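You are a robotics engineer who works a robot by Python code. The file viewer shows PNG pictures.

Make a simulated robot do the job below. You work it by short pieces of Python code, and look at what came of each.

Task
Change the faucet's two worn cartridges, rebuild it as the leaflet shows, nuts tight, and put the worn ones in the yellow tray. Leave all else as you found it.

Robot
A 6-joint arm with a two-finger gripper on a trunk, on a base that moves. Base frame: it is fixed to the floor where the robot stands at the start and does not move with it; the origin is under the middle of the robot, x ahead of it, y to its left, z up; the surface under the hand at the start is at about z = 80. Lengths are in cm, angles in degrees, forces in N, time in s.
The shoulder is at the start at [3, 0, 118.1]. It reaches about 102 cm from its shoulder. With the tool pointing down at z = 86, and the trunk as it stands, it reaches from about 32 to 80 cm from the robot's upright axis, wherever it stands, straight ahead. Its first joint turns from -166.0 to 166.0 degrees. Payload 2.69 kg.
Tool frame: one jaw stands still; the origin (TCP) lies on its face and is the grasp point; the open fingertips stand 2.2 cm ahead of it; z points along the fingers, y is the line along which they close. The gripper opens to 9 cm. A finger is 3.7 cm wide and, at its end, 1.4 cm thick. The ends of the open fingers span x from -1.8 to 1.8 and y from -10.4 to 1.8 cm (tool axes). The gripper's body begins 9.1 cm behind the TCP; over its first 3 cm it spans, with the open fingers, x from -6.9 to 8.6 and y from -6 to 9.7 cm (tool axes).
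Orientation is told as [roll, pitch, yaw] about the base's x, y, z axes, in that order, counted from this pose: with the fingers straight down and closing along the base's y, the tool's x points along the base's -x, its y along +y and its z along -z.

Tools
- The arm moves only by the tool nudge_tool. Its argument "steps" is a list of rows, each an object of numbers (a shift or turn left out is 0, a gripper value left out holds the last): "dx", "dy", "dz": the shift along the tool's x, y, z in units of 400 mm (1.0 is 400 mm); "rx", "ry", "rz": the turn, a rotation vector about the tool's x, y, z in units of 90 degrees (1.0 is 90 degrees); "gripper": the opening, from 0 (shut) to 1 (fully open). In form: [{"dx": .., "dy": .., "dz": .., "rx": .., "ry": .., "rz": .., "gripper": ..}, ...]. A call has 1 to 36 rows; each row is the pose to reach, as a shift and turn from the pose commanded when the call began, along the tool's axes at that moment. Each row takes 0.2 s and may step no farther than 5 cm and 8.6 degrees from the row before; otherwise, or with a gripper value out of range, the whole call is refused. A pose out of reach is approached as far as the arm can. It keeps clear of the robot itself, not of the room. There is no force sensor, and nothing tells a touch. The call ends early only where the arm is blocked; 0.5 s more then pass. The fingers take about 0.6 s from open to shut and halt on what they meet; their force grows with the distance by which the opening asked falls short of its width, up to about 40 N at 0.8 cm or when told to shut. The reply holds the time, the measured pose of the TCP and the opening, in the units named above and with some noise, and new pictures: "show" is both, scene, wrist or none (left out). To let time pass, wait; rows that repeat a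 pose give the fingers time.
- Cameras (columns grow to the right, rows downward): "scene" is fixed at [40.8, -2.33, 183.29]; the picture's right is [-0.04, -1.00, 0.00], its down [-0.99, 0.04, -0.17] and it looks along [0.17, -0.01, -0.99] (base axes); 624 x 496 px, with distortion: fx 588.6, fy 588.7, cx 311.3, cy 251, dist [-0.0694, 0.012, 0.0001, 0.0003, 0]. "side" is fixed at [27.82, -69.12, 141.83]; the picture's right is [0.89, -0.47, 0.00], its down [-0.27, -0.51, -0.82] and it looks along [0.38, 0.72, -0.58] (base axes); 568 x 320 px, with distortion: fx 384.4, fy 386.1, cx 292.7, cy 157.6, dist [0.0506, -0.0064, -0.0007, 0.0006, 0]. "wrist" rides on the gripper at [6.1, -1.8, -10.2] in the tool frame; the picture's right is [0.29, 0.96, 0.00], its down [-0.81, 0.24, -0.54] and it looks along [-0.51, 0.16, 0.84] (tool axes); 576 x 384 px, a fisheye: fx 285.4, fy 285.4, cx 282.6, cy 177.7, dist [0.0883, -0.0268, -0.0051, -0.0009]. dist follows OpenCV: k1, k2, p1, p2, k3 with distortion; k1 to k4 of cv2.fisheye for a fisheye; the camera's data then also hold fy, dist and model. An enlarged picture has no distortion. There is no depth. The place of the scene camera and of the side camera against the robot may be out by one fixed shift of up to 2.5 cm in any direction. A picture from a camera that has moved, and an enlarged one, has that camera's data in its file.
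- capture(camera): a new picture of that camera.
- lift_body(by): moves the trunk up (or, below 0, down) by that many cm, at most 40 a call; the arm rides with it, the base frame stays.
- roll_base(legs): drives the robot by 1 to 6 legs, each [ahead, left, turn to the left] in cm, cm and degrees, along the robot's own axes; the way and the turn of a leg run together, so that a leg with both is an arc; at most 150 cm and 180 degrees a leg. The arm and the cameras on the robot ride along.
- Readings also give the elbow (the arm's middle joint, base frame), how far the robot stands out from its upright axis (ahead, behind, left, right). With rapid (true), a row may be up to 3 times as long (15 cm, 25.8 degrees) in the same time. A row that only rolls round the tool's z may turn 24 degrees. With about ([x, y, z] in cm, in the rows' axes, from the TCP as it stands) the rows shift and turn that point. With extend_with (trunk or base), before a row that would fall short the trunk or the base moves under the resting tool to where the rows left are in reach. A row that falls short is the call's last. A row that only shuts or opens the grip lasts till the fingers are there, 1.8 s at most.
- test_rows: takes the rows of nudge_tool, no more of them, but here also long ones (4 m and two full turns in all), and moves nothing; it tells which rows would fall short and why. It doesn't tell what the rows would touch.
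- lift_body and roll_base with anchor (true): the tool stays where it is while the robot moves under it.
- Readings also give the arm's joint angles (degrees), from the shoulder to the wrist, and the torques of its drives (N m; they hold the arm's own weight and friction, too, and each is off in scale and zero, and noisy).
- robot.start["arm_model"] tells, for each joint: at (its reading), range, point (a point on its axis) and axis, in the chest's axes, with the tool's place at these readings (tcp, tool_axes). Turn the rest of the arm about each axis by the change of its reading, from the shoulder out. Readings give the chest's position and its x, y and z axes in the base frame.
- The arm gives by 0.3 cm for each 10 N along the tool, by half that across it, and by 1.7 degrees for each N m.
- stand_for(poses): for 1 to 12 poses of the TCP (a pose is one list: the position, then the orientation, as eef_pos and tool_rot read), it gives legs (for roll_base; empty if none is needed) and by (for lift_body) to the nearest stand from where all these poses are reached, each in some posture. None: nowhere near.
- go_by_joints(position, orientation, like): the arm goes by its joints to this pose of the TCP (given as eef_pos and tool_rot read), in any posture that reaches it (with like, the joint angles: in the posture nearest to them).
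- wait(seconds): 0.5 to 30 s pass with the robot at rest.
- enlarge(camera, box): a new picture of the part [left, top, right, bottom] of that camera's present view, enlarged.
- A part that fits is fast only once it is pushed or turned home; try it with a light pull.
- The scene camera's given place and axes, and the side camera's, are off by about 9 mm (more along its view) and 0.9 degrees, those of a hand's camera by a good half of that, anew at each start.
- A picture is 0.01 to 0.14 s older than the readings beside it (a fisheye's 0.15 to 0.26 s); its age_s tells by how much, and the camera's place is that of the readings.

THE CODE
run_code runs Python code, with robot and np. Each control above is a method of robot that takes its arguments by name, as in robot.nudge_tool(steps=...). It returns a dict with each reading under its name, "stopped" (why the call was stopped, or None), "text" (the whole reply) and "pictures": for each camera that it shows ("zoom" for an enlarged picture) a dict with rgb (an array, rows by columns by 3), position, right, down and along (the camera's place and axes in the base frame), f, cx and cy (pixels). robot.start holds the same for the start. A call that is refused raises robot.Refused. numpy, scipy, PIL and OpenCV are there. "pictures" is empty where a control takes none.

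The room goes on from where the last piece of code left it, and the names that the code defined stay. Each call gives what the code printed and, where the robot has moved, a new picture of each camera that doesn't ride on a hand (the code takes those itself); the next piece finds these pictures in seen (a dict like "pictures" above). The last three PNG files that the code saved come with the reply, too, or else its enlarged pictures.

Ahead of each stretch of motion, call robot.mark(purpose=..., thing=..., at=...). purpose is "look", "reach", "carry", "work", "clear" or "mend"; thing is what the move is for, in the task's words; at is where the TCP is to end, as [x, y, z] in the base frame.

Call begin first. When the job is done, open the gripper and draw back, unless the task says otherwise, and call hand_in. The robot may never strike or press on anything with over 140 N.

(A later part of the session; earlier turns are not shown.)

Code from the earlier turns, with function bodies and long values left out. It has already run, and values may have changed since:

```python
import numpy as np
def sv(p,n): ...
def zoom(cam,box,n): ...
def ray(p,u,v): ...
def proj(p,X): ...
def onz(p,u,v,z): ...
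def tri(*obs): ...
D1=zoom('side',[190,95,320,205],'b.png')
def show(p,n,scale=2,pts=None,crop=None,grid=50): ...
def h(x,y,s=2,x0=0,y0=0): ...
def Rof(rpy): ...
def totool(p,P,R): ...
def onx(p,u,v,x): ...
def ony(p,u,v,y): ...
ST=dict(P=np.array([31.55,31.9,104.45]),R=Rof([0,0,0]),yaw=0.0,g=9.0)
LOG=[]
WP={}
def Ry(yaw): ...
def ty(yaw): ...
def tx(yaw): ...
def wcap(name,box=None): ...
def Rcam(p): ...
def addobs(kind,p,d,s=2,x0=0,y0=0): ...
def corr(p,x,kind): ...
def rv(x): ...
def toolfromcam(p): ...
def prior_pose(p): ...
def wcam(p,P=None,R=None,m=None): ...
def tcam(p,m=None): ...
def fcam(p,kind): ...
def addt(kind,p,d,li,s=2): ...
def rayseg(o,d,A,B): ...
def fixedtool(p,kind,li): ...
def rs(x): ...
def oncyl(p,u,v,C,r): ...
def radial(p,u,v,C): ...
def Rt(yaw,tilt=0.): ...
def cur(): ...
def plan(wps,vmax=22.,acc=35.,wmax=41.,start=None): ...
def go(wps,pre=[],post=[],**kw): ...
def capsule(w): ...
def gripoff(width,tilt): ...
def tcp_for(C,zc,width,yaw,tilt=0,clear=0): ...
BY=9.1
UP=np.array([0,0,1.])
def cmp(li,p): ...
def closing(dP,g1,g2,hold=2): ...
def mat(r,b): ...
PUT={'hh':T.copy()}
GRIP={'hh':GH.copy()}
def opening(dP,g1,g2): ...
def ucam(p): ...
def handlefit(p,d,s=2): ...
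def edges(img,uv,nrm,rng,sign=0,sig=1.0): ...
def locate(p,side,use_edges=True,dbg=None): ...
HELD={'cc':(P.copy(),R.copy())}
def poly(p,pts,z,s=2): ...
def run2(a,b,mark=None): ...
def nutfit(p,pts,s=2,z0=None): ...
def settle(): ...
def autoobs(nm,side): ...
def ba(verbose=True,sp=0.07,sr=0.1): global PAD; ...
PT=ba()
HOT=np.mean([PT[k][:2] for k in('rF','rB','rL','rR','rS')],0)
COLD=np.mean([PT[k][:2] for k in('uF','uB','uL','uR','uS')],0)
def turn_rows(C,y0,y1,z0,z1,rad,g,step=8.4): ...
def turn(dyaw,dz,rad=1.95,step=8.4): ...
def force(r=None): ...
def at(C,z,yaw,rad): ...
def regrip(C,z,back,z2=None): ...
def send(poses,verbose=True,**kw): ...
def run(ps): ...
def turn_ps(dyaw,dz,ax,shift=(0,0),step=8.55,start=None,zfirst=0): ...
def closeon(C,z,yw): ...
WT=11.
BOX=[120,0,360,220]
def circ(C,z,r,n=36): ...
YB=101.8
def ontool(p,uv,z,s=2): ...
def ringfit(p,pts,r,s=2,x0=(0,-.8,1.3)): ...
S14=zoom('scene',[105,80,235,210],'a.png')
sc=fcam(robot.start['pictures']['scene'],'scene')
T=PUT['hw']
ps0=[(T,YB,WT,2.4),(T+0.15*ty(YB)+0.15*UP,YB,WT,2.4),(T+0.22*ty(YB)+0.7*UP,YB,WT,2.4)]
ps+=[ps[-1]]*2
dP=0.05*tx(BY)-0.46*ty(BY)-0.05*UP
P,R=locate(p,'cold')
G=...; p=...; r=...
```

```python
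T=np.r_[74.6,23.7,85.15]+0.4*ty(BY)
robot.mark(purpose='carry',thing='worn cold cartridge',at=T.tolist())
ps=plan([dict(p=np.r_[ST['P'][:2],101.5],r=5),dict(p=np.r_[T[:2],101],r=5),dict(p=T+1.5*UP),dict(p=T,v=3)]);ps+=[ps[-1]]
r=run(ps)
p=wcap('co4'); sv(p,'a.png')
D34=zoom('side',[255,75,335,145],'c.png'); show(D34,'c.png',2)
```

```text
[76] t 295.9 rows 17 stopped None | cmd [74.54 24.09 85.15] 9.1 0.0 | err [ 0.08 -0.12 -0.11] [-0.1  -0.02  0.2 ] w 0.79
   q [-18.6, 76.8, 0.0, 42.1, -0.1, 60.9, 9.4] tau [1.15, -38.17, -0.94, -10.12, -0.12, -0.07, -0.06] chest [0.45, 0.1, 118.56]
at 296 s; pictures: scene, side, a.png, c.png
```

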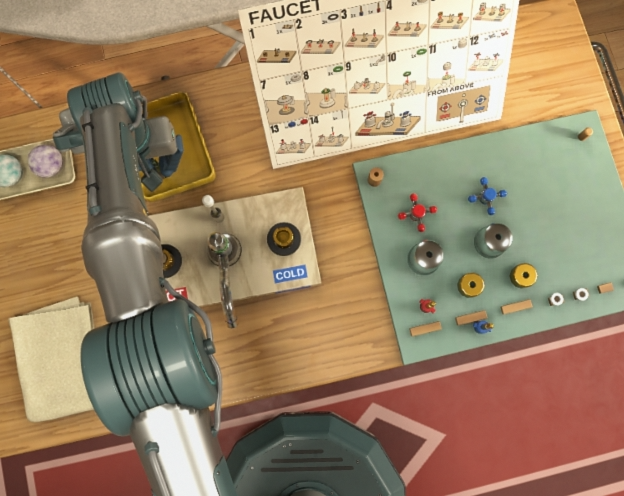

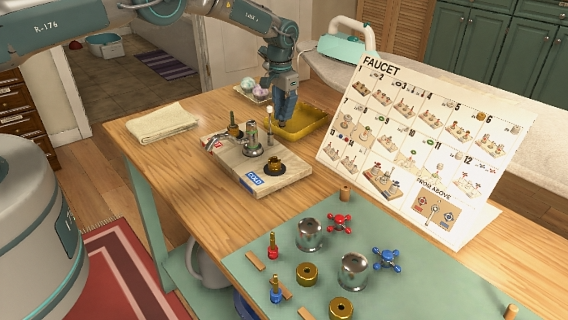

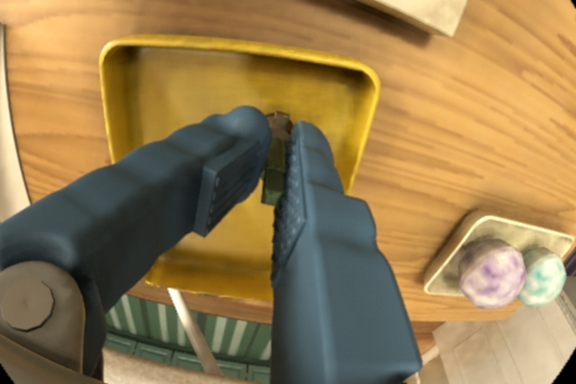

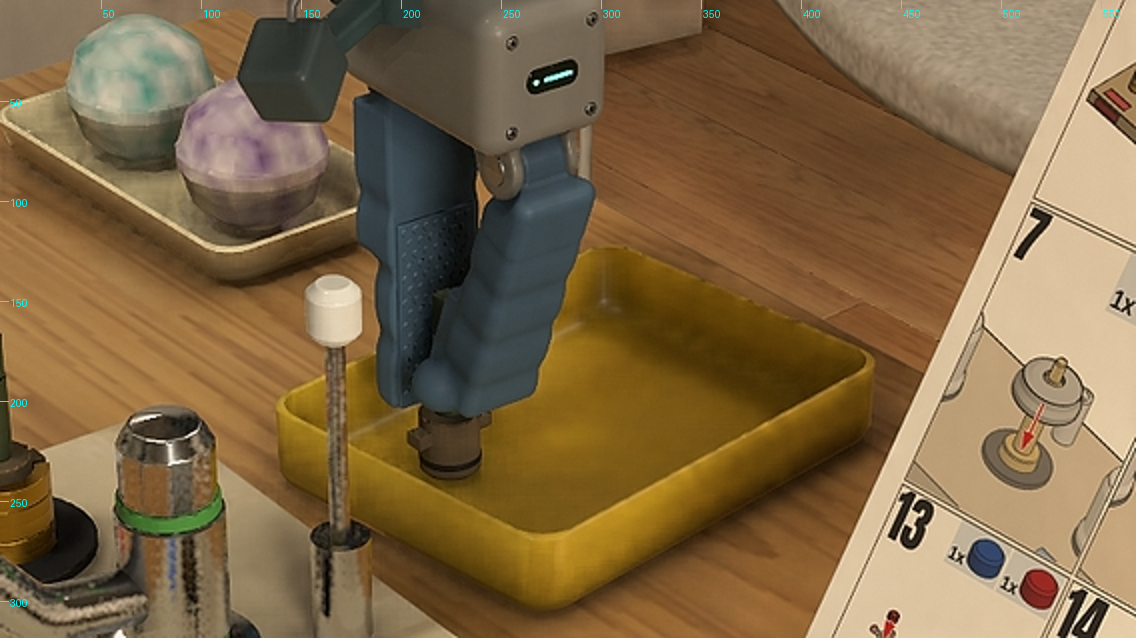

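```python
FREE=[0,1,3,4,6,7,10,13,16,17,22,23,27,28,32,33,36,37,41,42,46,49,50,53,54,57,58,61,62,66,68,70,73,75]
def feats(q):
    a,b=np.radians(q[1]),np.radians(q[1]+q[3]);return [np.sin(a),np.sin(b),np.cos(a),1]
Q=np.array([LOG[i]['r']['joint angles'] for i in FREE]+[robot.start['joint angles']]);TQ=np.array([LOG[i]['r']['joint torques'] for i in FREE]+[robot.start['joint torques']])
A=np.array([feats(q) for q in Q])
c2=np.linalg.lstsq(A[:,[0,1,3]],TQ[:,1],rcond=None)[0];c4=np.linalg.lstsq(A[:,[1,3]],TQ[:,3],rcond=None)[0]
print(c2,np.std(A[:,[0,1,3]]@c2-TQ[:,1]),c4,np.std(A[:,[1,3]]@c4-TQ[:,3]),TQ.mean(0))
def force(li=-1):
    r=LOG[li]['r'];q=r['joint angles'];t=np.array(r['joint torques']);f=np.array(feats(q));P=np.array(r['eef_pos']);E=np.array(r['elbow'])
    d2=t[1]-f[[0,1,3]]@c2;d4=t[3]-f[[1,3]]@c4;d6=t[5]+.1
    rr=np.hypot(*P[:2]);re=np.hypot(*E[:2]);zc=P[2]-1
    M=np.array([[118.2-zc,rr-3.3],[E[2]-zc,rr-re],[24.8,0]])/100;W=np.array([1/.6,1/.35,1/.12])
    F=np.linalg.lstsq(M*W[:,None],np.array([d2,d4,d6])*W,rcond=None)[0]
    return f"F out {F[0]:.1f} up {F[1]:.1f} left {(t[0]-.8)/rr*100:.1f} N, twist {t[6]:.2f} Nm"
for li in(5,9,12,15,21,26,44,45,64,65,69,72,76): print(li,force(li))
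```

```text
[-26.17  -9.36  -5.29] 0.47363266798598597 [-10.37  -1.04] 0.20751808780447528 [  0.76 -31.24  -0.97  -7.17   0.04  -0.08  -0.01]
5 F out 0.5 up 1.3 left -0.2 N, twist -0.16 Nm
9 F out -0.4 up 5.2 left -0.5 N, twist -0.09 Nm
12 F out -1.3 up 7.3 left -0.2 N, twist 0.09 Nm
15 F out 0.6 up -0.7 left -0.9 N, twist 0.07 Nm
21 F out 2.7 up -10.0 left -2.3 N, twist 0.24 Nm
26 F out -1.2 up -15.2 left 0.8 N, twist 0.22 Nm
44 F out -0.1 up 2.0 left 0.8 N, twist -0.04 Nm
45 F out -0.6 up 1.5 left 1.4 N, twist -0.08 Nm
64 F out 0.3 up -1.5 left 1.0 N, twist 0.08 Nm
65 F out -0.7 up 3.9 left -0.3 N, twist 0.04 Nm
69 F out -0.5 up 5.7 left 0.1 N, twist -0.04 Nm
72 F out 0.0 up 3.8 left -0.2 N, twist -0.01 Nm
76 F out 0.0 up 0.6 left 0.4 N, twist -0.06 Nm
at 296 s; pictures: none, as the robot has not moved
```

```python
T=ST['P']-0.18*UP
r=run([(T,BY,0,0.),(T,BY,0,0.)]);print(force())
TRAYZ=T[2]
G=np.r_[HOT+[-0.05,0.0],88.35]+0.8*ty(BY)
robot.mark(purpose='clear',thing='worn cold cartridge',at=(T+5*UP).tolist())
ps0=[(T,BY,0,2.0),(T+0.3*ty(BY),BY,0,2.0)]
ps=plan([dict(p=T+0.3*ty(BY)+4.3*UP,v=12),dict(p=np.r_[T[:2]+0.3*ty(BY)[:2],95.5],r=4),dict(p=np.r_[G[:2],95.5],r=2.5),dict(p=G+2*UP),dict(p=G,v=5)],start=ps0[-1])
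ps+=[ps[-1]]*2
r=run2(ps0,ps,dict(purpose='reach',thing='worn hot cartridge',at=G.tolist()))
p=wcap('ho1',BOX); show(p,'a.png',1.5);P,R=locate(p,'hot')
```

```text
[77] t 296.3 rows 2 stopped None | cmd [74.54 24.09 84.97] 9.1 0 | err [ 0.07 -0.12  0.02] [-0.08 -0.11  0.2 ] w 0.79
   q [-18.6, 76.9, 0.0, 42.1, -0.1, 60.8, 9.4] tau [0.64, -35.92, -1.11, -8.75, 0.09, -0.02, 0.0] chest [0.41, 0.09, 118.56]
F out 0.3 up 3.8 left -0.2 N, twist 0.00 Nm
[78] t 300.3 rows 17 stopped None | cmd [58.38 23.15 88.35] 9.1 0.0 | err [ 0.04  0.   -0.11] [-0.21  0.07  0.2 ] w 2.0
   q [-22.8, 52.3, 0.0, 91.8, -0.2, 36.0, 13.8] tau [1.25, -31.16, -1.06, -7.57, 0.03, -0.19, -0.01] chest [0.41, 0.09, 118.55]
locate[78] n=88 med=0.18 true-cmd [ 0.    0.02 -0.02] [-0.19  0.15  0.09] axis in tool [-0.04 -0.82] z 88.33
at 300 s; pictures: scene, side, a.png
```

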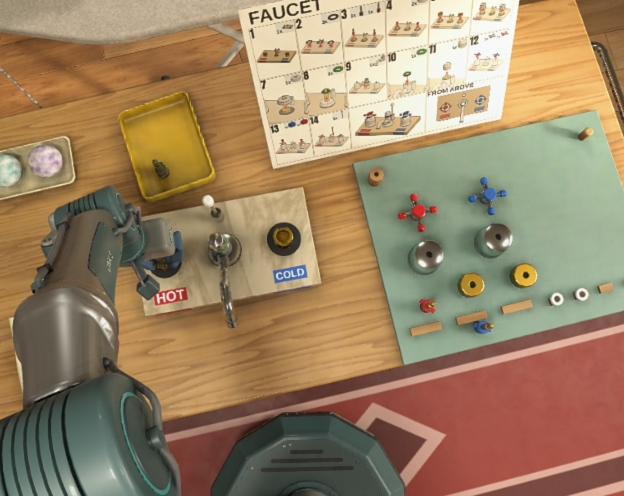

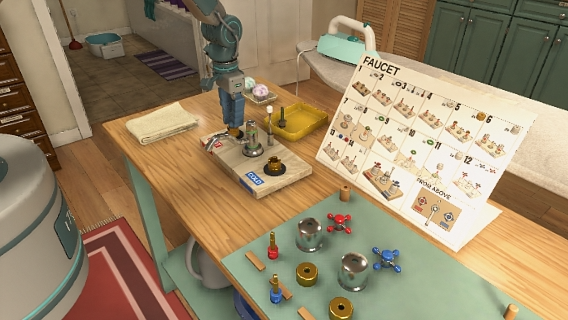

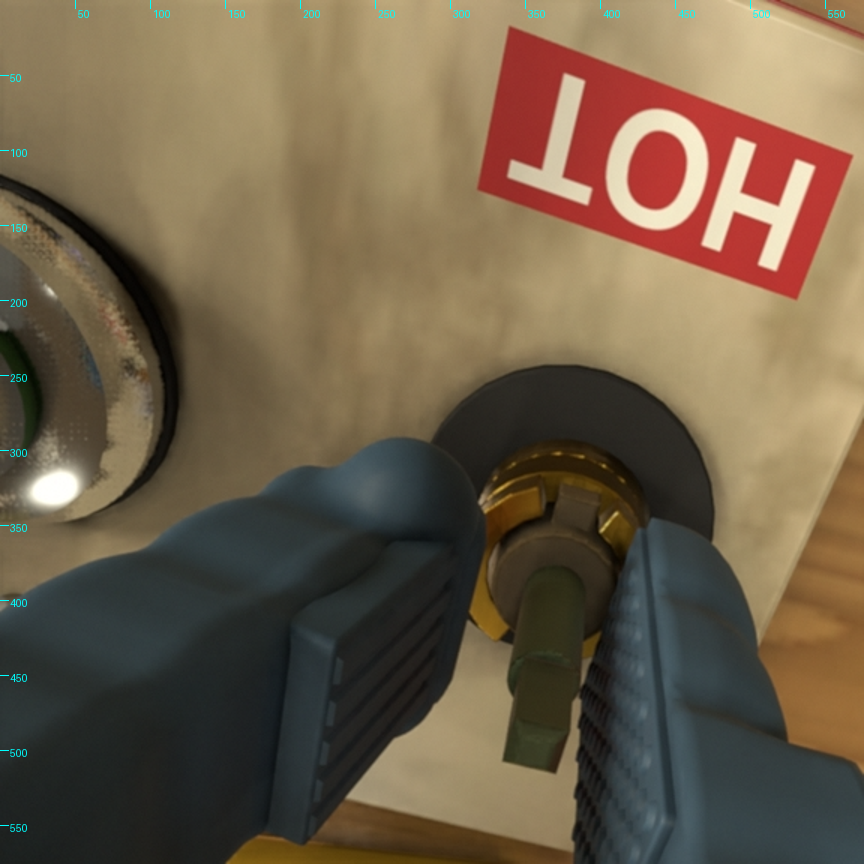

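```python
dP=-0.04*tx(BY)-0.39*ty(BY)
robot.mark(purpose='work',thing='worn hot cartridge',at=(ST['P']+dP+3*UP).tolist())
r=run(closing(dP,1.35,0.0))
GRIP['ho']=ST['P'].copy()
p=wcap('ho2',BOX); show(p,'a.png',1.5);P,R=locate(p,'hot');HELD['ho']=(P.copy(),R.copy())
if 0.6<r['width']<1.15:
    G=GRIP['ho'];T=np.r_[76.0,19.1,TRAYZ+0.05+(P[2]-88.25)]+0.4*ty(BY)
    robot.mark(purpose='carry',thing='worn hot cartridge',at=T.tolist())
    ps=plan([dict(p=G+2.3*UP,v=3.5),dict(p=np.r_[G[:2],95],r=4),dict(p=np.r_[T[:2],94],r=4),dict(p=T+1.5*UP),dict(p=T,v=3)]);ps+=[ps[-1]]
    r=run(ps);print(force())
    D35=zoom('side',[215,75,335,175],'c.png'); show(D35,'c.png',2)
    S15=zoom('scene',[400,275,520,355],'b.png'); show(S15,'b.png',2)
```

```text
[79] t 302.1 rows 5 stopped None | cmd [58.48 22.77 88.35] 9.1 0.0 | err [-0.02 -0.14 -0.19] [-0.26  0.36  0.2 ] w 0.81
   q [-22.4, 52.2, 0.0, 91.9, -0.2, 36.0, 13.3] tau [1.25, -31.67, -1.07, -6.86, -0.3, -0.01, 0.02] chest [0.42, 0.11, 118.55]
locate[79] n=81 med=0.18 true-cmd [-0.03 -0.03 -0.1 ] [-0.24  0.34  0.14] axis in tool [-0.04 -0.4 ] z 88.25
[80] t 305.4 rows 16 stopped None | cmd [75.94 19.49 85.02] 9.1 0.0 | err [-0.06 -0.06  0.06] [ 0.02 -0.1   0.1 ] w 0.81
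   q [-14.9, 76.8, 0.0, 42.4, 0.0, 60.4, 5.7] tau [1.6, -36.76, -1.23, -8.4, -0.13, -0.12, -0.07] chest [0.49, 0.04, 118.57]
F out 0.1 up 3.6 left 1.0 N, twist -0.07 Nm
at 305 s; pictures: scene, side, a.png, c.png, b.png
```

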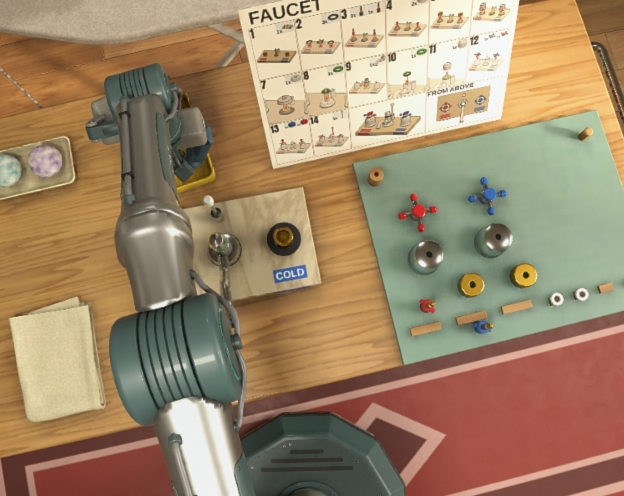

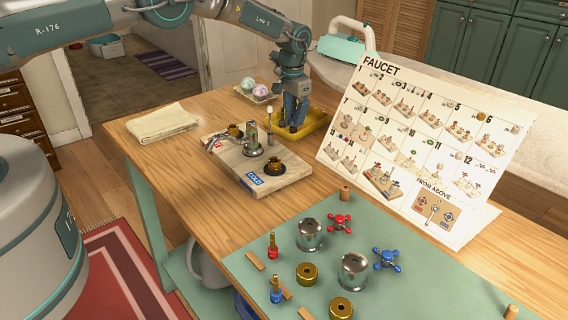

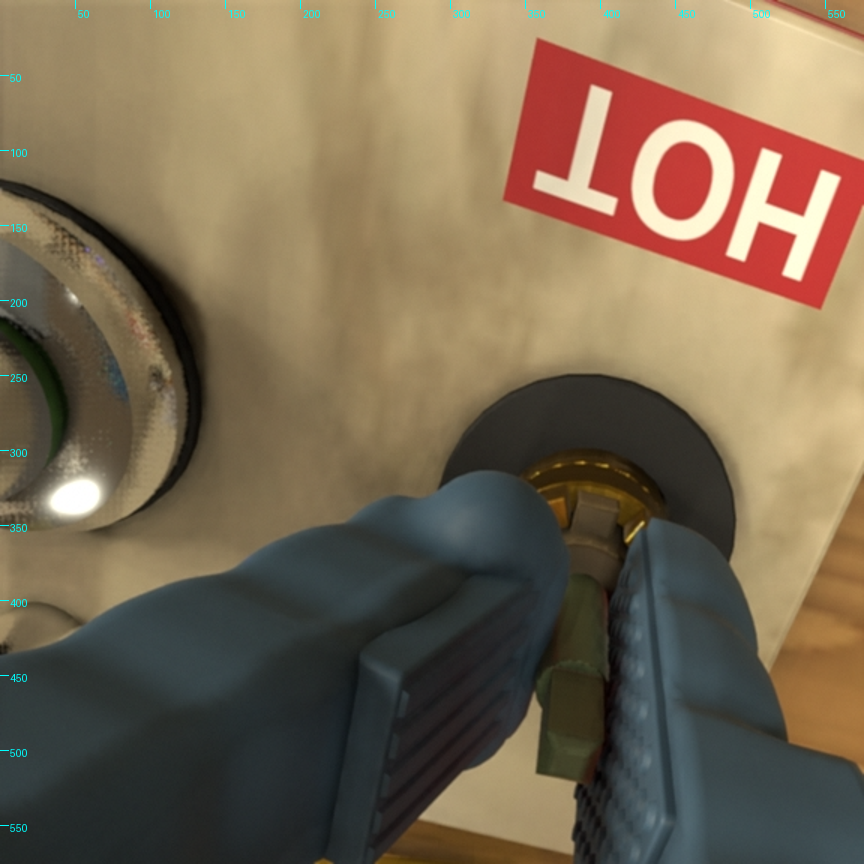

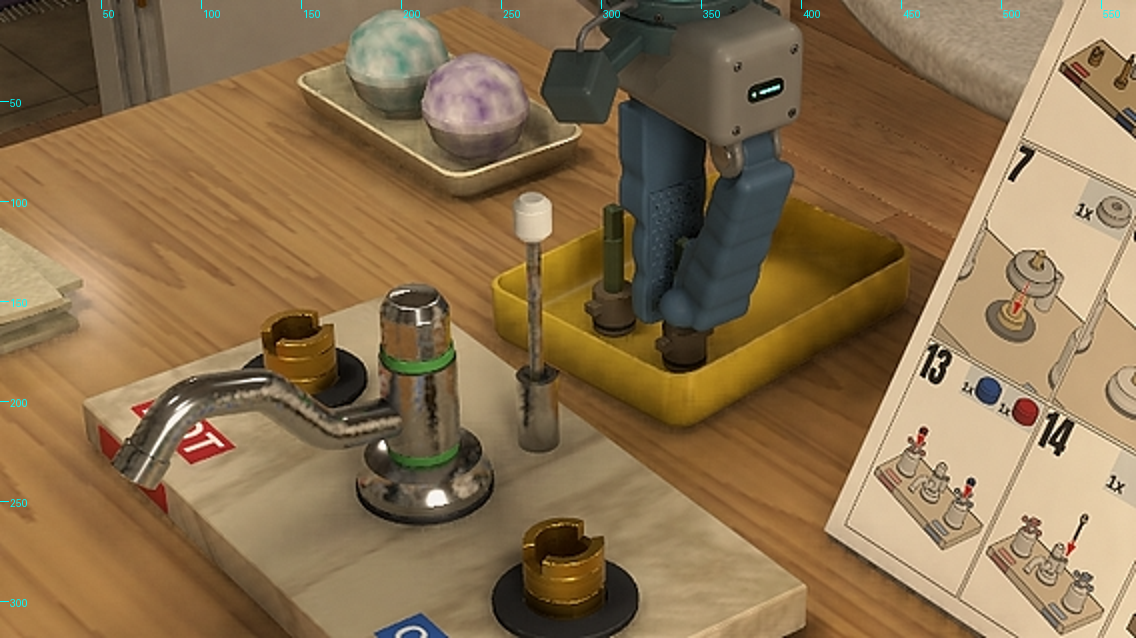

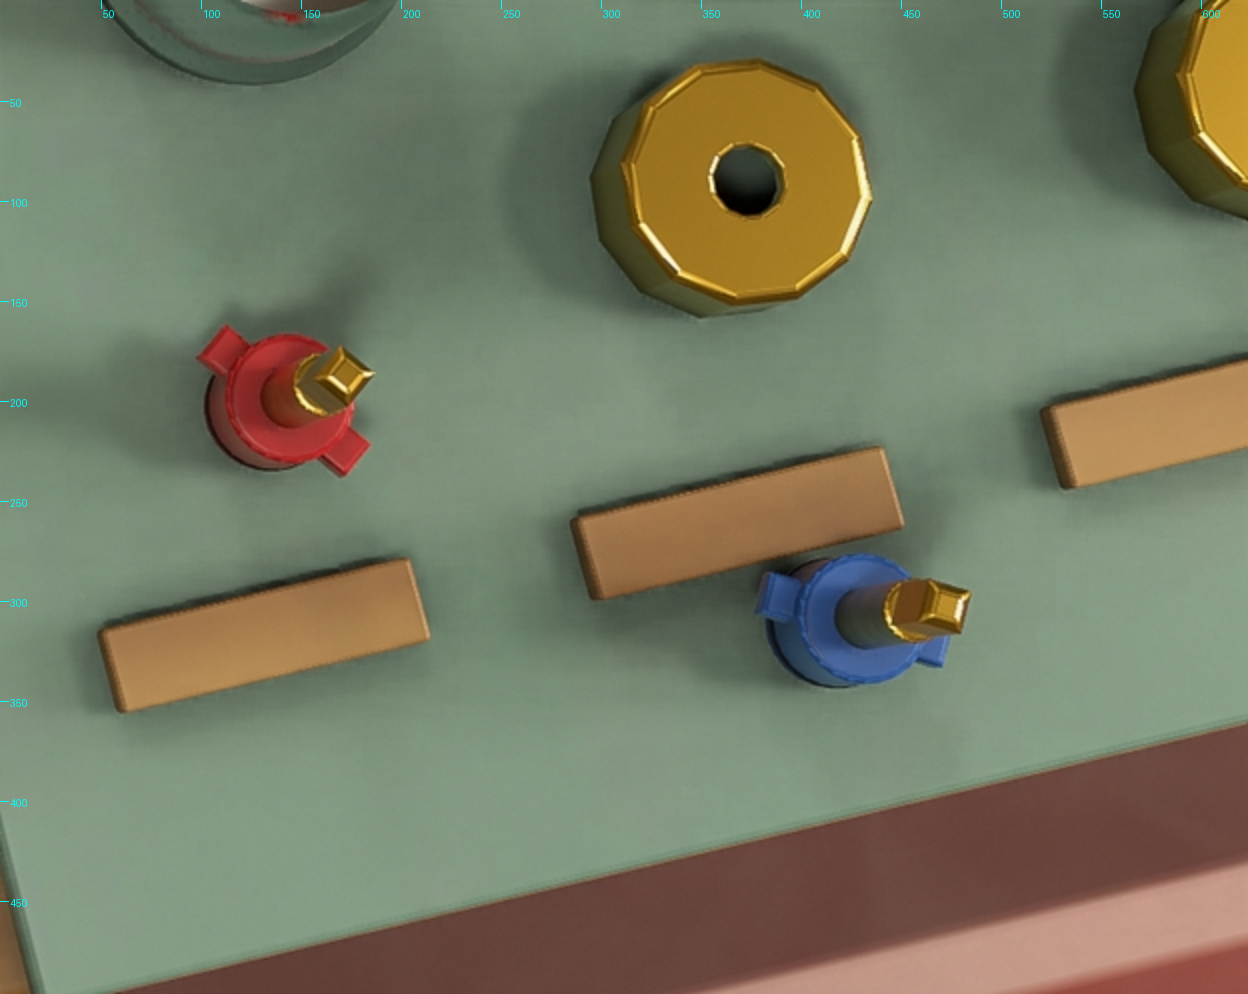

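```python
s15=fcam(S15,'scene')
def ang(p,a,b,z): d=onz(p,*h(*a),z)-onz(p,*h(*b),z);return np.degrees(np.arctan2(d[1],d[0]))
LR=np.mean([ang(s15,(228,324),(370,446),82.4),ang(s15,(197,358),(342,477),82.4)]);LB=ang(s15,(756,612),(940,667),82.4)
NR=onz(s15,*h(346,375),87.25)[:2];NB=onz(s15,*h(948,608),87.25)[:2]
print(LR,LB,NR,NB,PT['nRed'],PT['nBlue'])
for nm,uv in(('nr',None),('nb',None)): print(nm,proj(wcam(WP[nm]),np.r_[NR if nm=='nr' else NB,87.25]))
show(WP['nr'],'b.png',1.5,pts=proj(wcam(WP['nr']),[np.r_[NR,87.25]]));show(WP['nb'],'c.png',1.5,pts=proj(wcam(WP['nb']),[np.r_[NB,87.25]]))
T=ST['P'].copy();YR=round(LR,1)
G=np.r_[NR+[0,0.1],85.48]+0.85*ty(YR)
robot.mark(purpose='clear',thing='worn hot cartridge',at=(T+5*UP).tolist())
ps0=[(T,BY,0,2.0),(T+0.3*ty(BY),BY,0,2.0)]
ps=plan([dict(p=T+0.3*ty(BY)+4.3*UP,v=12),dict(p=np.r_[T[:2]+0.3*ty(BY)[:2],99.5],r=5),dict(p=np.r_[64,3,99.5],yaw=BY+15,r=8),dict(p=np.r_[G[:2],94],yaw=YR,r=3),dict(p=G+2*UP),dict(p=G,v=5)],start=ps0[-1])
ps+=[ps[-1]]*3
r=run2(ps0,ps,dict(purpose='reach',thing='new red cartridge',at=G.tolist()))
p=wcap('rn1',BOX); show(p,'a.png',2)
```

```text
47.79456858075526 71.87165014171566 [ 50.03 -21.33] [ 46.26 -30.29] [ 50.06 -21.29  87.22] [ 46.29 -30.25  87.29]
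nr [[270.91 491.36]]
nb [[399.32 495.54]]
[81] t 311.8 rows 26 stopped None | cmd [ 49.4  -20.65  85.48] 47.8 0.0 | err [-0.06 -0.06  0.  ] [ 0.14  0.01 -0.2 ] w 2.02
   q [24.1, 48.0, 0.0, 110.1, 0.5, 21.8, -72.2] tau [0.87, -27.88, -1.03, -4.9, -0.06, -0.15, 0.01] chest [0.34, -0.15, 118.6]
at 312 s; pictures: scene, side, b.png, c.png, a.png
```

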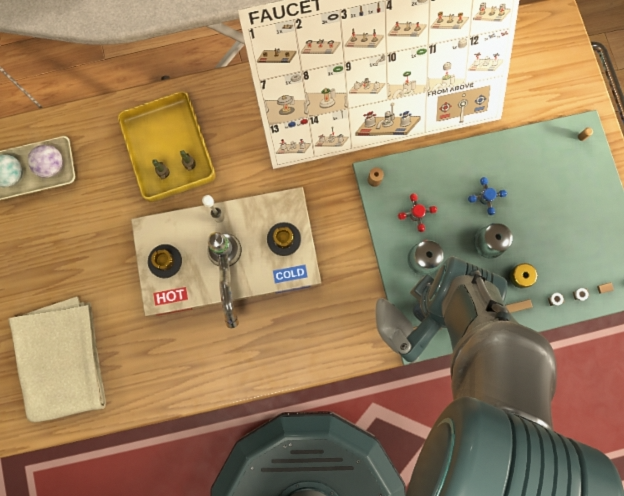

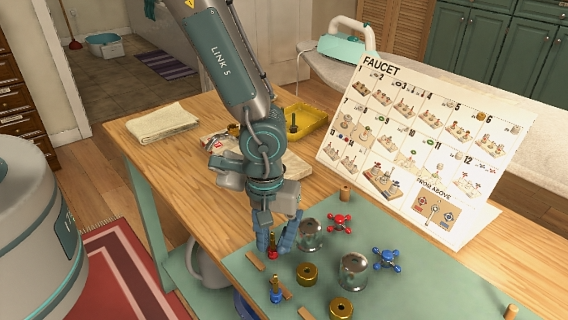

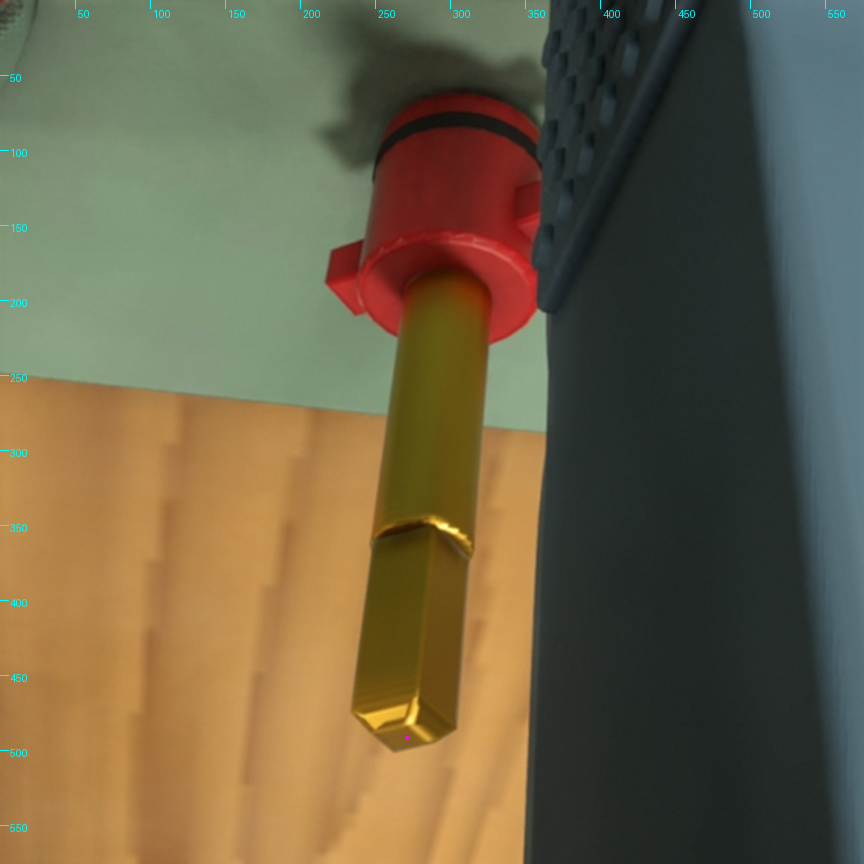

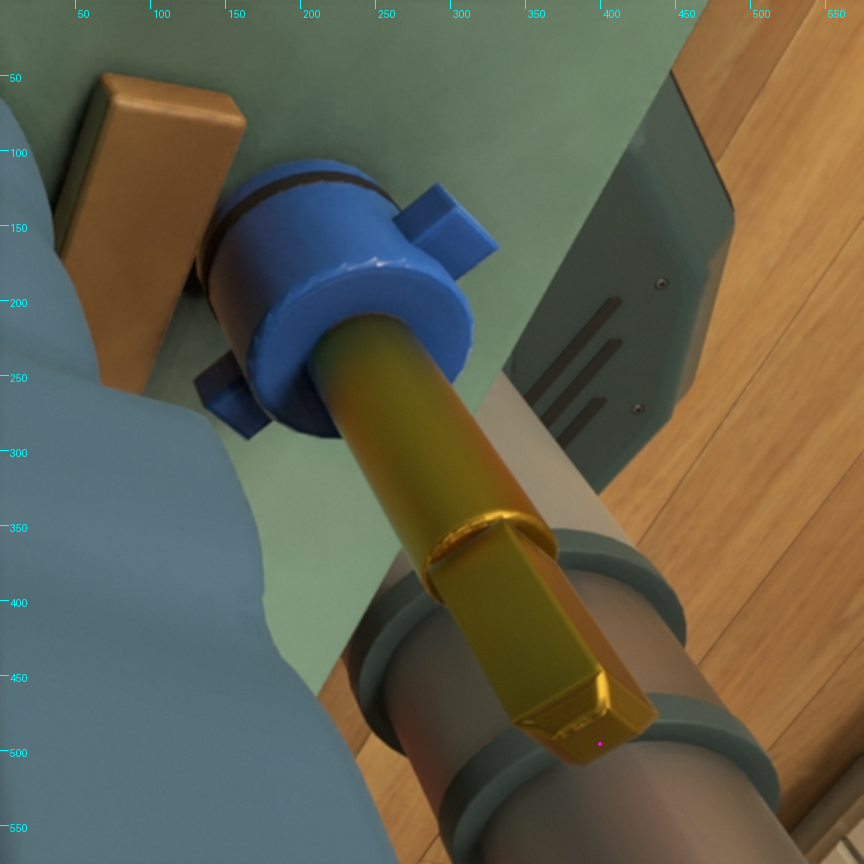

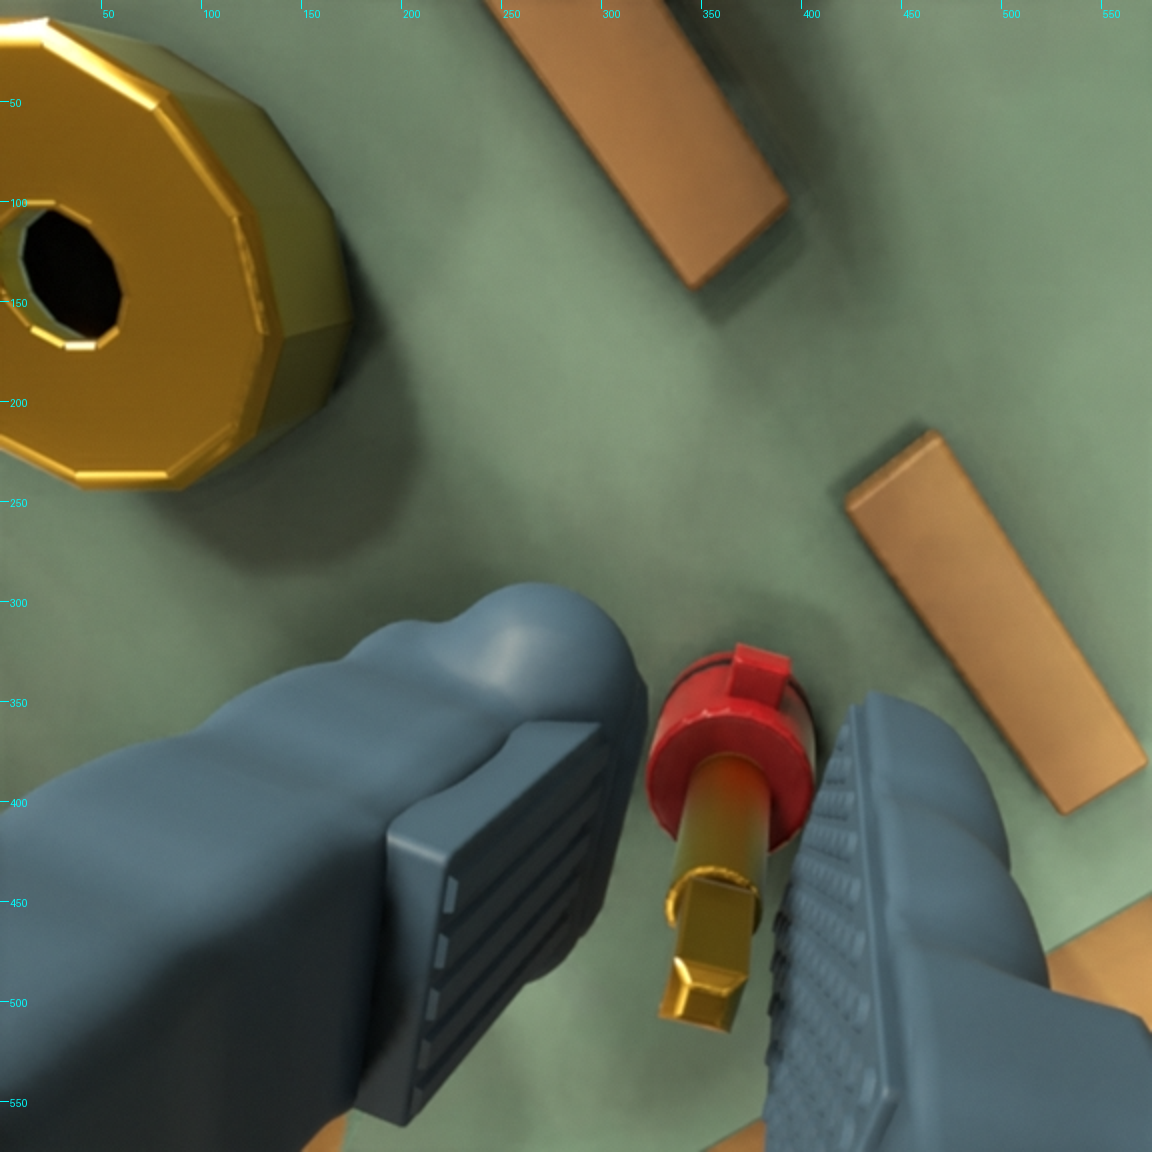

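```python
def cart(nm,top,lug,ztop,s=2):
    p=WP[nm];A=[ontool(p,uv,ztop,s) for uv in top];L=[ontool(p,uv,ztop+4.83,s) for uv in lug]
    t=(A[0]+A[1])/2;l=(L[0]+L[1])/2;e=L[1]-L[0]
    print(nm,'far top edge mid',t[:2],'w',round(np.linalg.norm(A[0]-A[1]),2),'lug end mid',l[:2],'w',round(np.linalg.norm(e),2),'lug dir',round(np.degrees(np.arctan2(-e[0],e[1])),1));return t,l
t0,l0=cart('co1',[(660,994),(730,1010)],[(735,640),(790,652)],88.37-90.06)
t1,l1=cart('rn1',[(660,1016),(729,1032)],[(735,657),(789,670)],85.48-87.25)
cart('co2',[(716,1023),(785,1036)],[(772,666),(827,678)],88.25-90.06)
ax=np.array([0.05,-0.95])+((t1-t0)[:2]+(l1-l0)[:2])/2;print(ax)
dP=(ax[0]+0.04)*tx(YR)+(ax[1]+0.5)*ty(YR)-0.04*UP
robot.mark(purpose='reach',thing='new red cartridge',at=(ST['P']+dP).tolist())
r=run(closing(dP,1.35,0.0));print(force())
GRIP['rn']=ST['P'].copy()
p=wcap('rn2',BOX); show(p,'a.png',2)
```

```text
co1 far top edge mid [-0.2  -0.93] w 0.65 lug end mid [ 1.52 -0.97] w 0.66 lug dir -4.5
rn1 far top edge mid [-0.38 -0.88] w 0.64 lug end mid [ 1.34 -0.92] w 0.66 lug dir -3.1
co2 far top edge mid [-0.26 -0.39] w 0.63 lug end mid [ 1.39 -0.47] w 0.67 lug dir -4.4
[-0.13 -0.9 ]
[82] t 313.7 rows 5 stopped None | cmd [ 49.75 -20.86  85.44] 47.8 0.0 | err [ 0.03 -0.1  -0.04] [-0.15  0.28 -0.2 ] w 0.8
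   q [24.0, 48.5, 0.0, 109.2, -0.5, 22.2, -71.1] tau [0.83, -28.44, -1.01, -5.19, 0.05, -0.1, 0.0] chest [0.34, -0.16, 118.6]
F out -0.1 up -0.2 left 0.1 N, twist 0.00 Nm
at 314 s; pictures: scene, side, a.png
```

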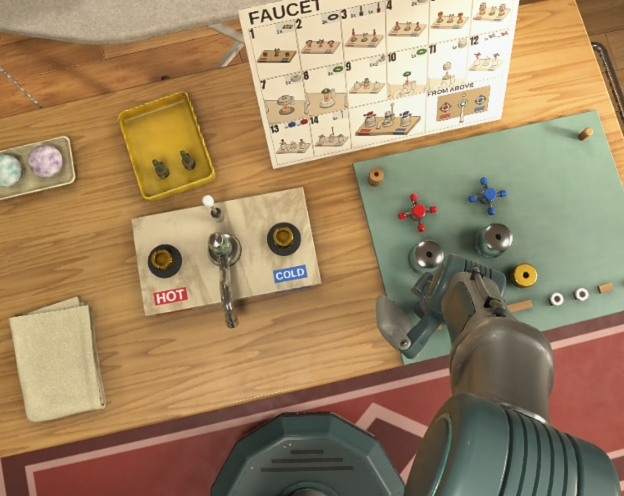

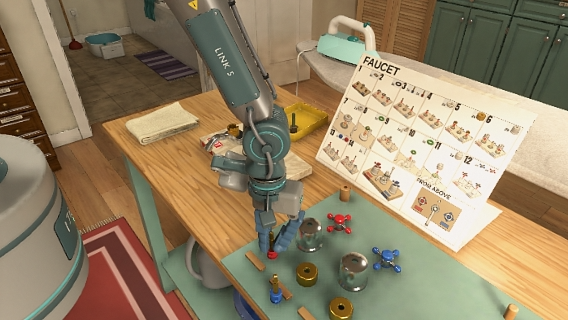

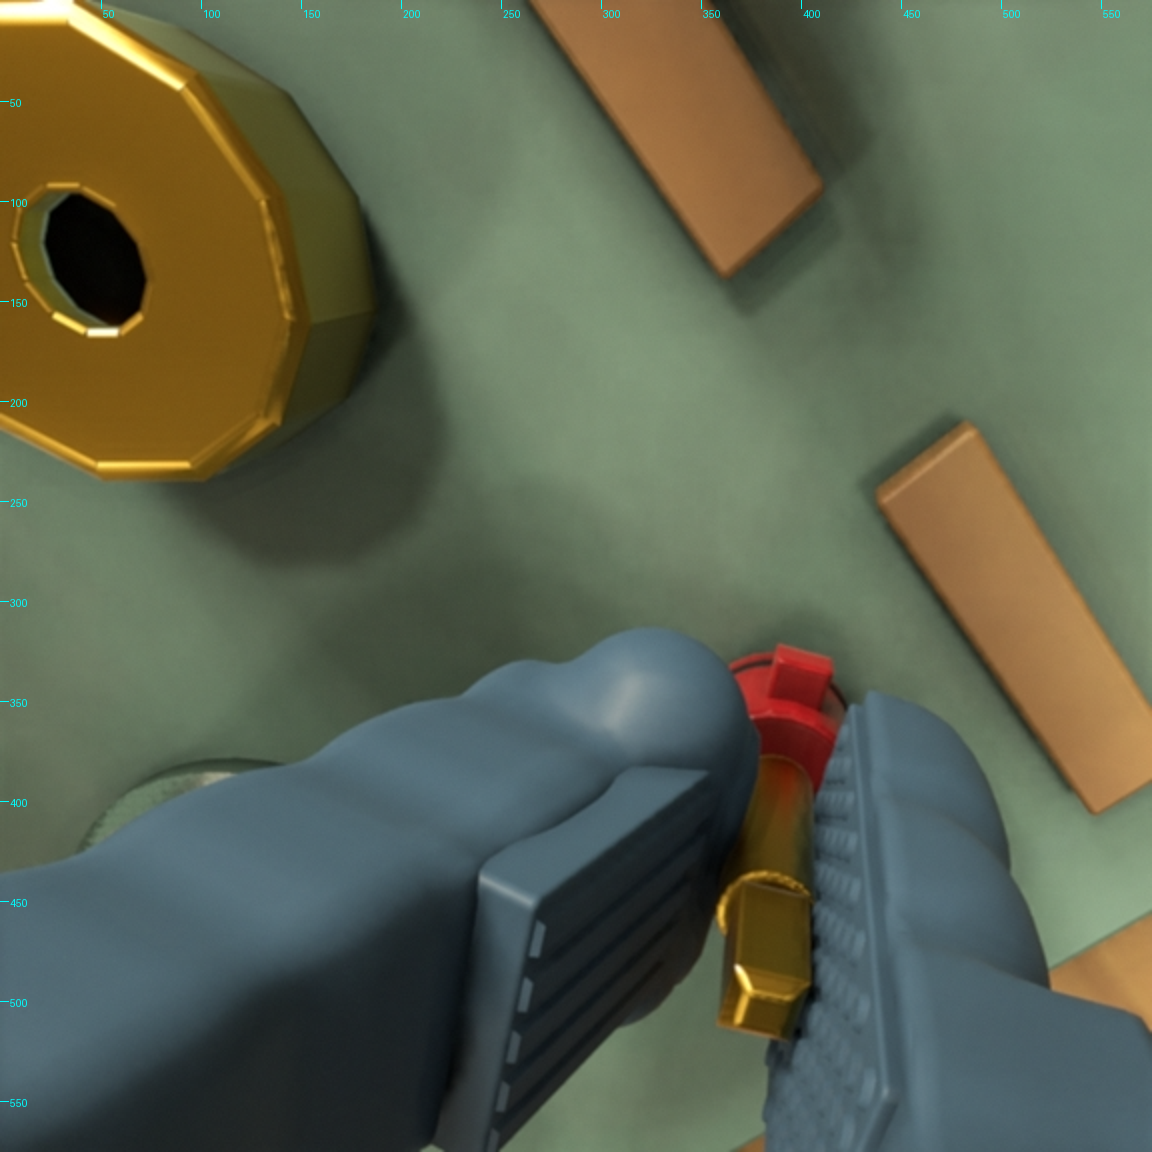

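```python
t1,l1=cart('rn2',[(719,1025),(788,1039)],[(777,658),(832,669)],85.44-87.25)
bx=np.array([l1[0]-1.46,-0.41]);YV=9.3
H=np.r_[HOT+[0.02,0.02],90.6]-Ry(YV)@np.r_[bx,0]
robot.mark(purpose='carry',thing='new red cartridge',at=(H-2.3*UP).tolist())
G=ST['P'].copy()
ps=plan([dict(p=G+3*UP,v=12),dict(p=np.r_[G[:2],98.5],r=6),dict(p=np.r_[H[:2]+[-1,-5],99],yaw=YV,r=3.5),dict(p=np.r_[H[:2],96],r=2),dict(p=H+1.5*UP),dict(p=H,v=4)]);ps+=[ps[-1]]*3
r=run(ps)
p=wcap('rn3',BOX);P,R=locate(p,'hot'); show(p,'a.png',2)
D36=zoom('side',[215,105,255,150],'b.png'); show(D36,'b.png',3)
```

```text
rn2 far top edge mid [-0.28 -0.36] w 0.64 lug end mid [ 1.5  -0.45] w 0.66 lug dir -5.5
[83] t 318.8 rows 22 stopped None | cmd [58.55 22.79 90.6 ] 9.3 0.0 | err [-0.07  0.03 -0.11] [-0.02  0.1   0.1 ] w 0.8
   q [-22.3, 50.0, 0.0, 92.1, 0.0, 37.8, 13.0] tau [0.8, -31.47, -1.1, -7.29, 0.05, -0.15, 0.03] chest [0.4, 0.19, 118.53]
locate[83] n=88 med=0.14 true-cmd [ 0.08  0.15 -0.12] [0.01 0.12 0.01] axis in tool [ 0.17 -0.56] z 90.48
at 319 s; pictures: scene, side, a.png, b.png
```

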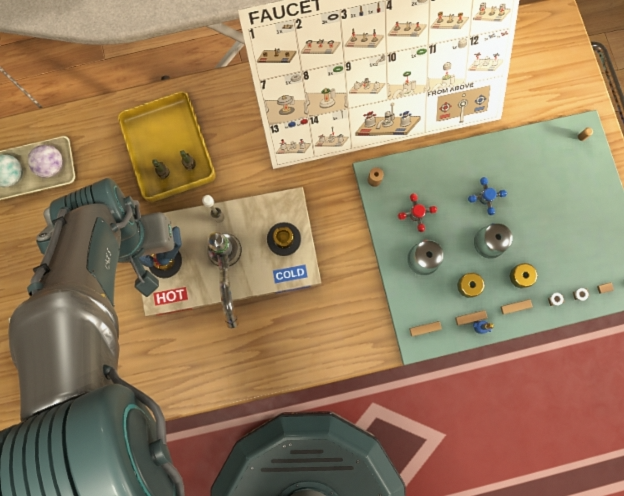

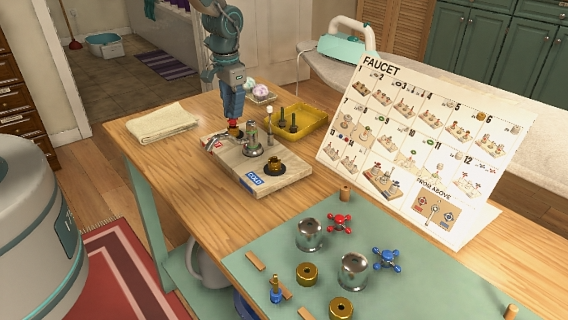

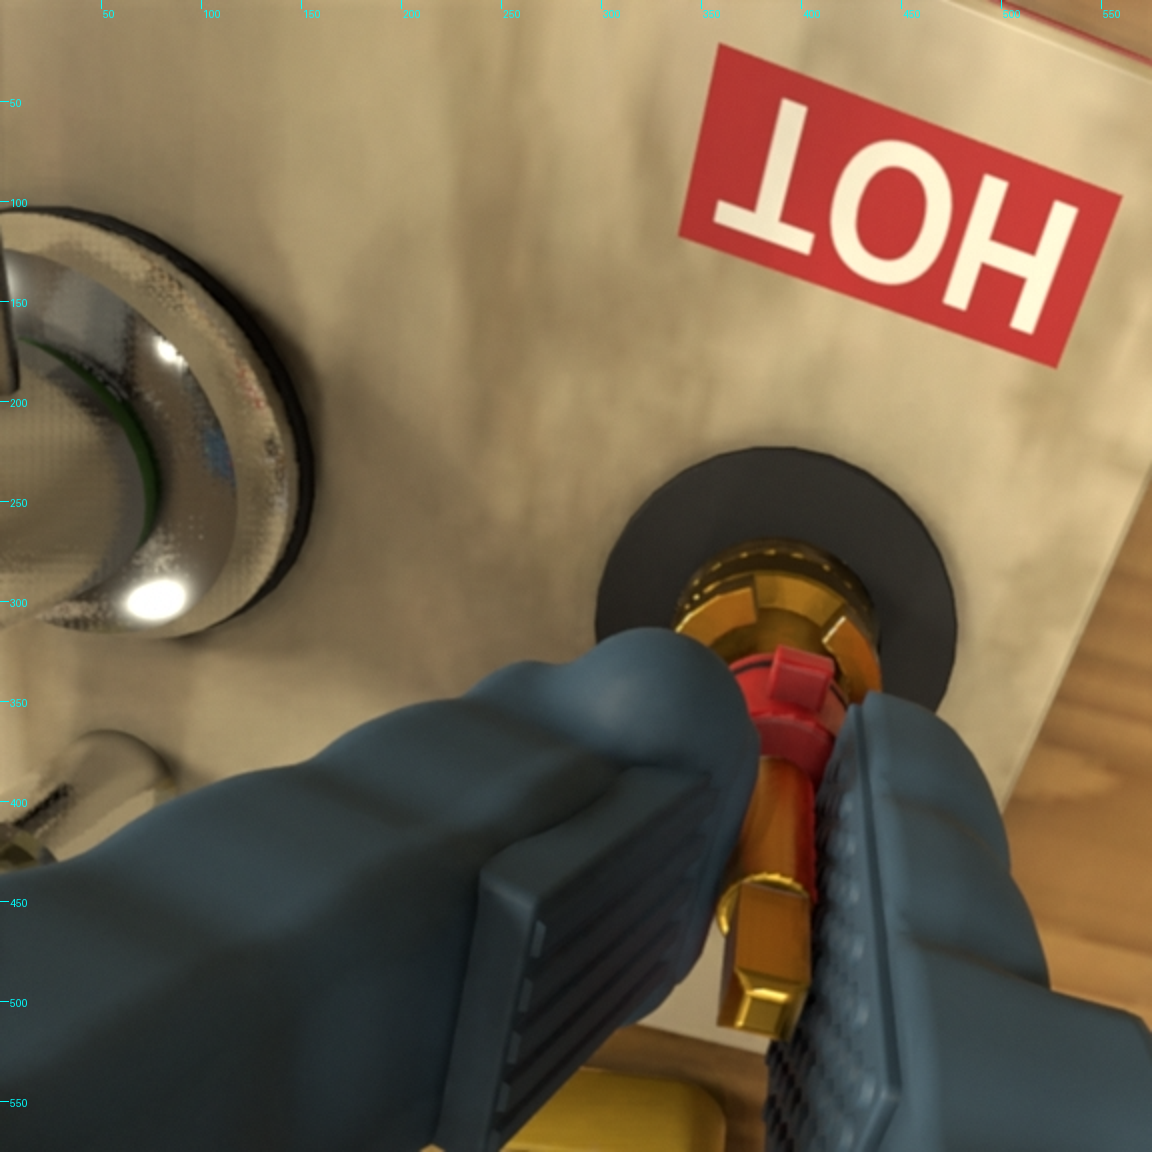

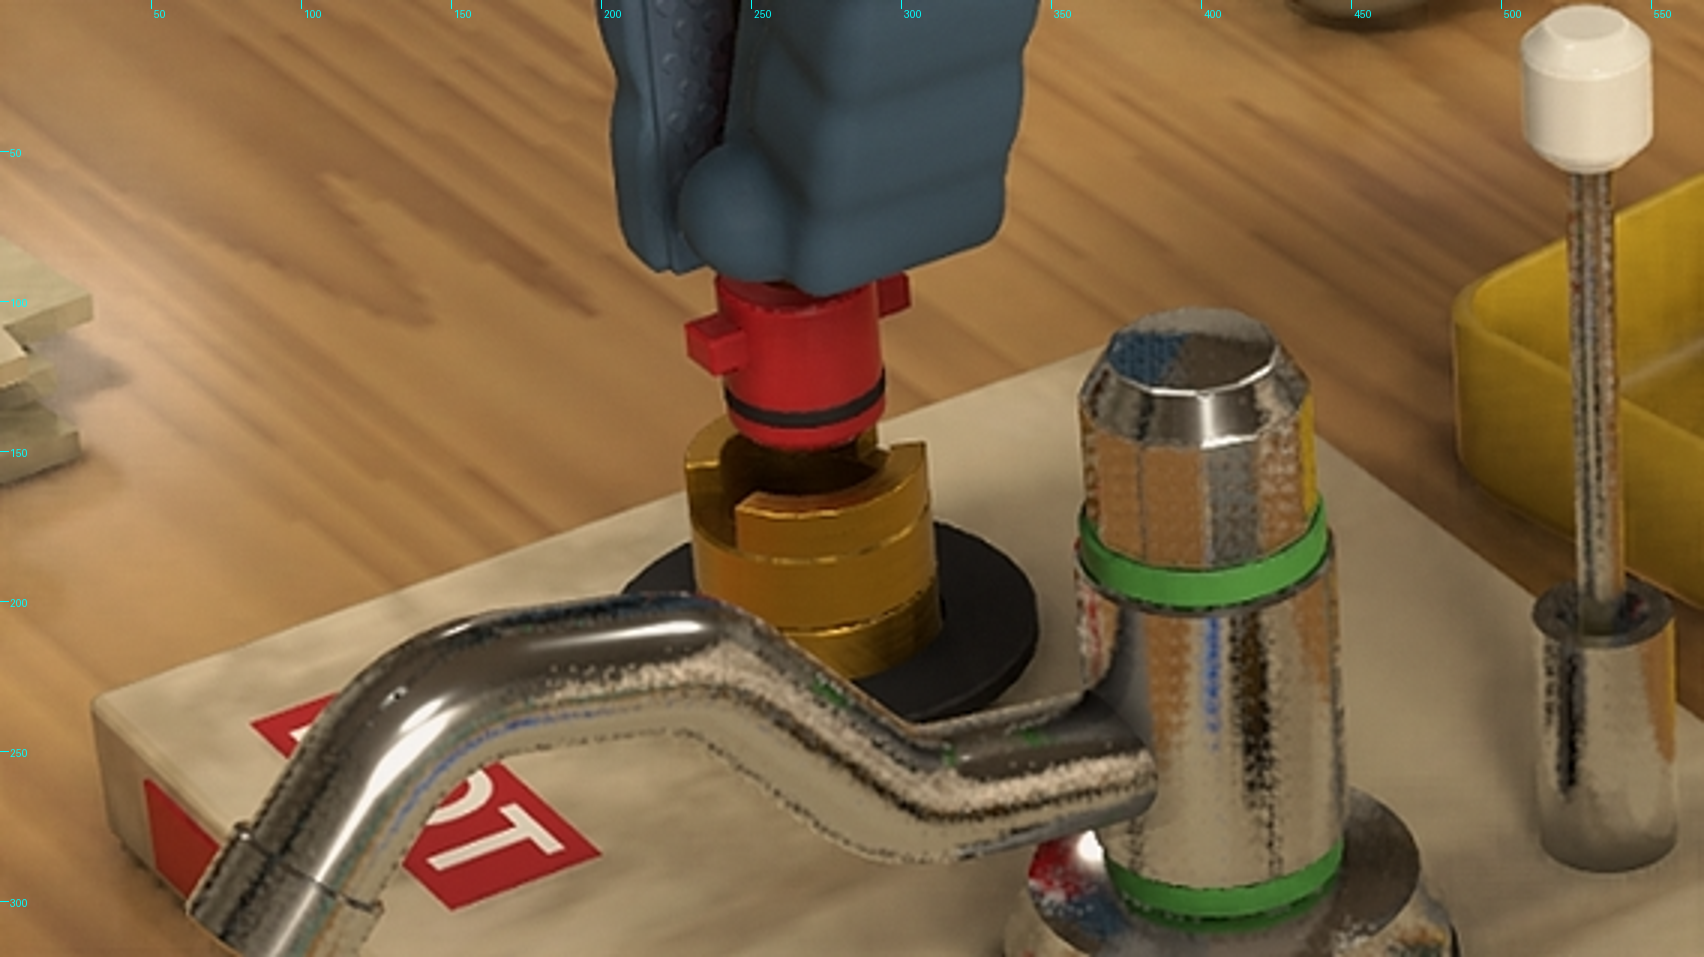

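```python
e=Ry(YV)@np.r_[np.array([0.17,-0.56])-bx,0]*0.8
H2=ST['P']+e;T=np.r_[H2[:2],88.2]
robot.mark(purpose='work',thing='new red cartridge',at=T.tolist())
ps=plan([dict(p=H2-0.3*UP,v=1.5),dict(p=T,v=2)]);ps+=[ps[-1]]*2
r=run(ps);print(force())
p=wcap('rn4',BOX);P,R=locate(p,'hot'); show(p,'a.png',2)
D37=zoom('side',[215,105,255,150],'b.png'); show(D37,'b.png',3)
```

```text
[84] t 320.7 rows 9 stopped None | cmd [58.47 22.65 88.2 ] 9.3 0.0 | err [0.15 0.06 0.06] [ 0.31 -0.05  0.  ] w 0.8
   q [-22.2, 52.1, 0.0, 92.2, 0.2, 35.4, 12.7] tau [2.02, -30.1, -1.06, -5.34, -0.48, 0.49, 0.0] chest [0.41, 0.24, 118.53]
F out 2.5 up 1.2 left 1.9 N, twist 0.00 Nm
locate[84] n=79 med=0.20 true-cmd [0.06 0.06 0.04] [ 0.23 -0.01  0.01] axis in tool [ 0.04 -0.36] z 88.24
at 321 s; pictures: scene, side, a.png, b.png
```

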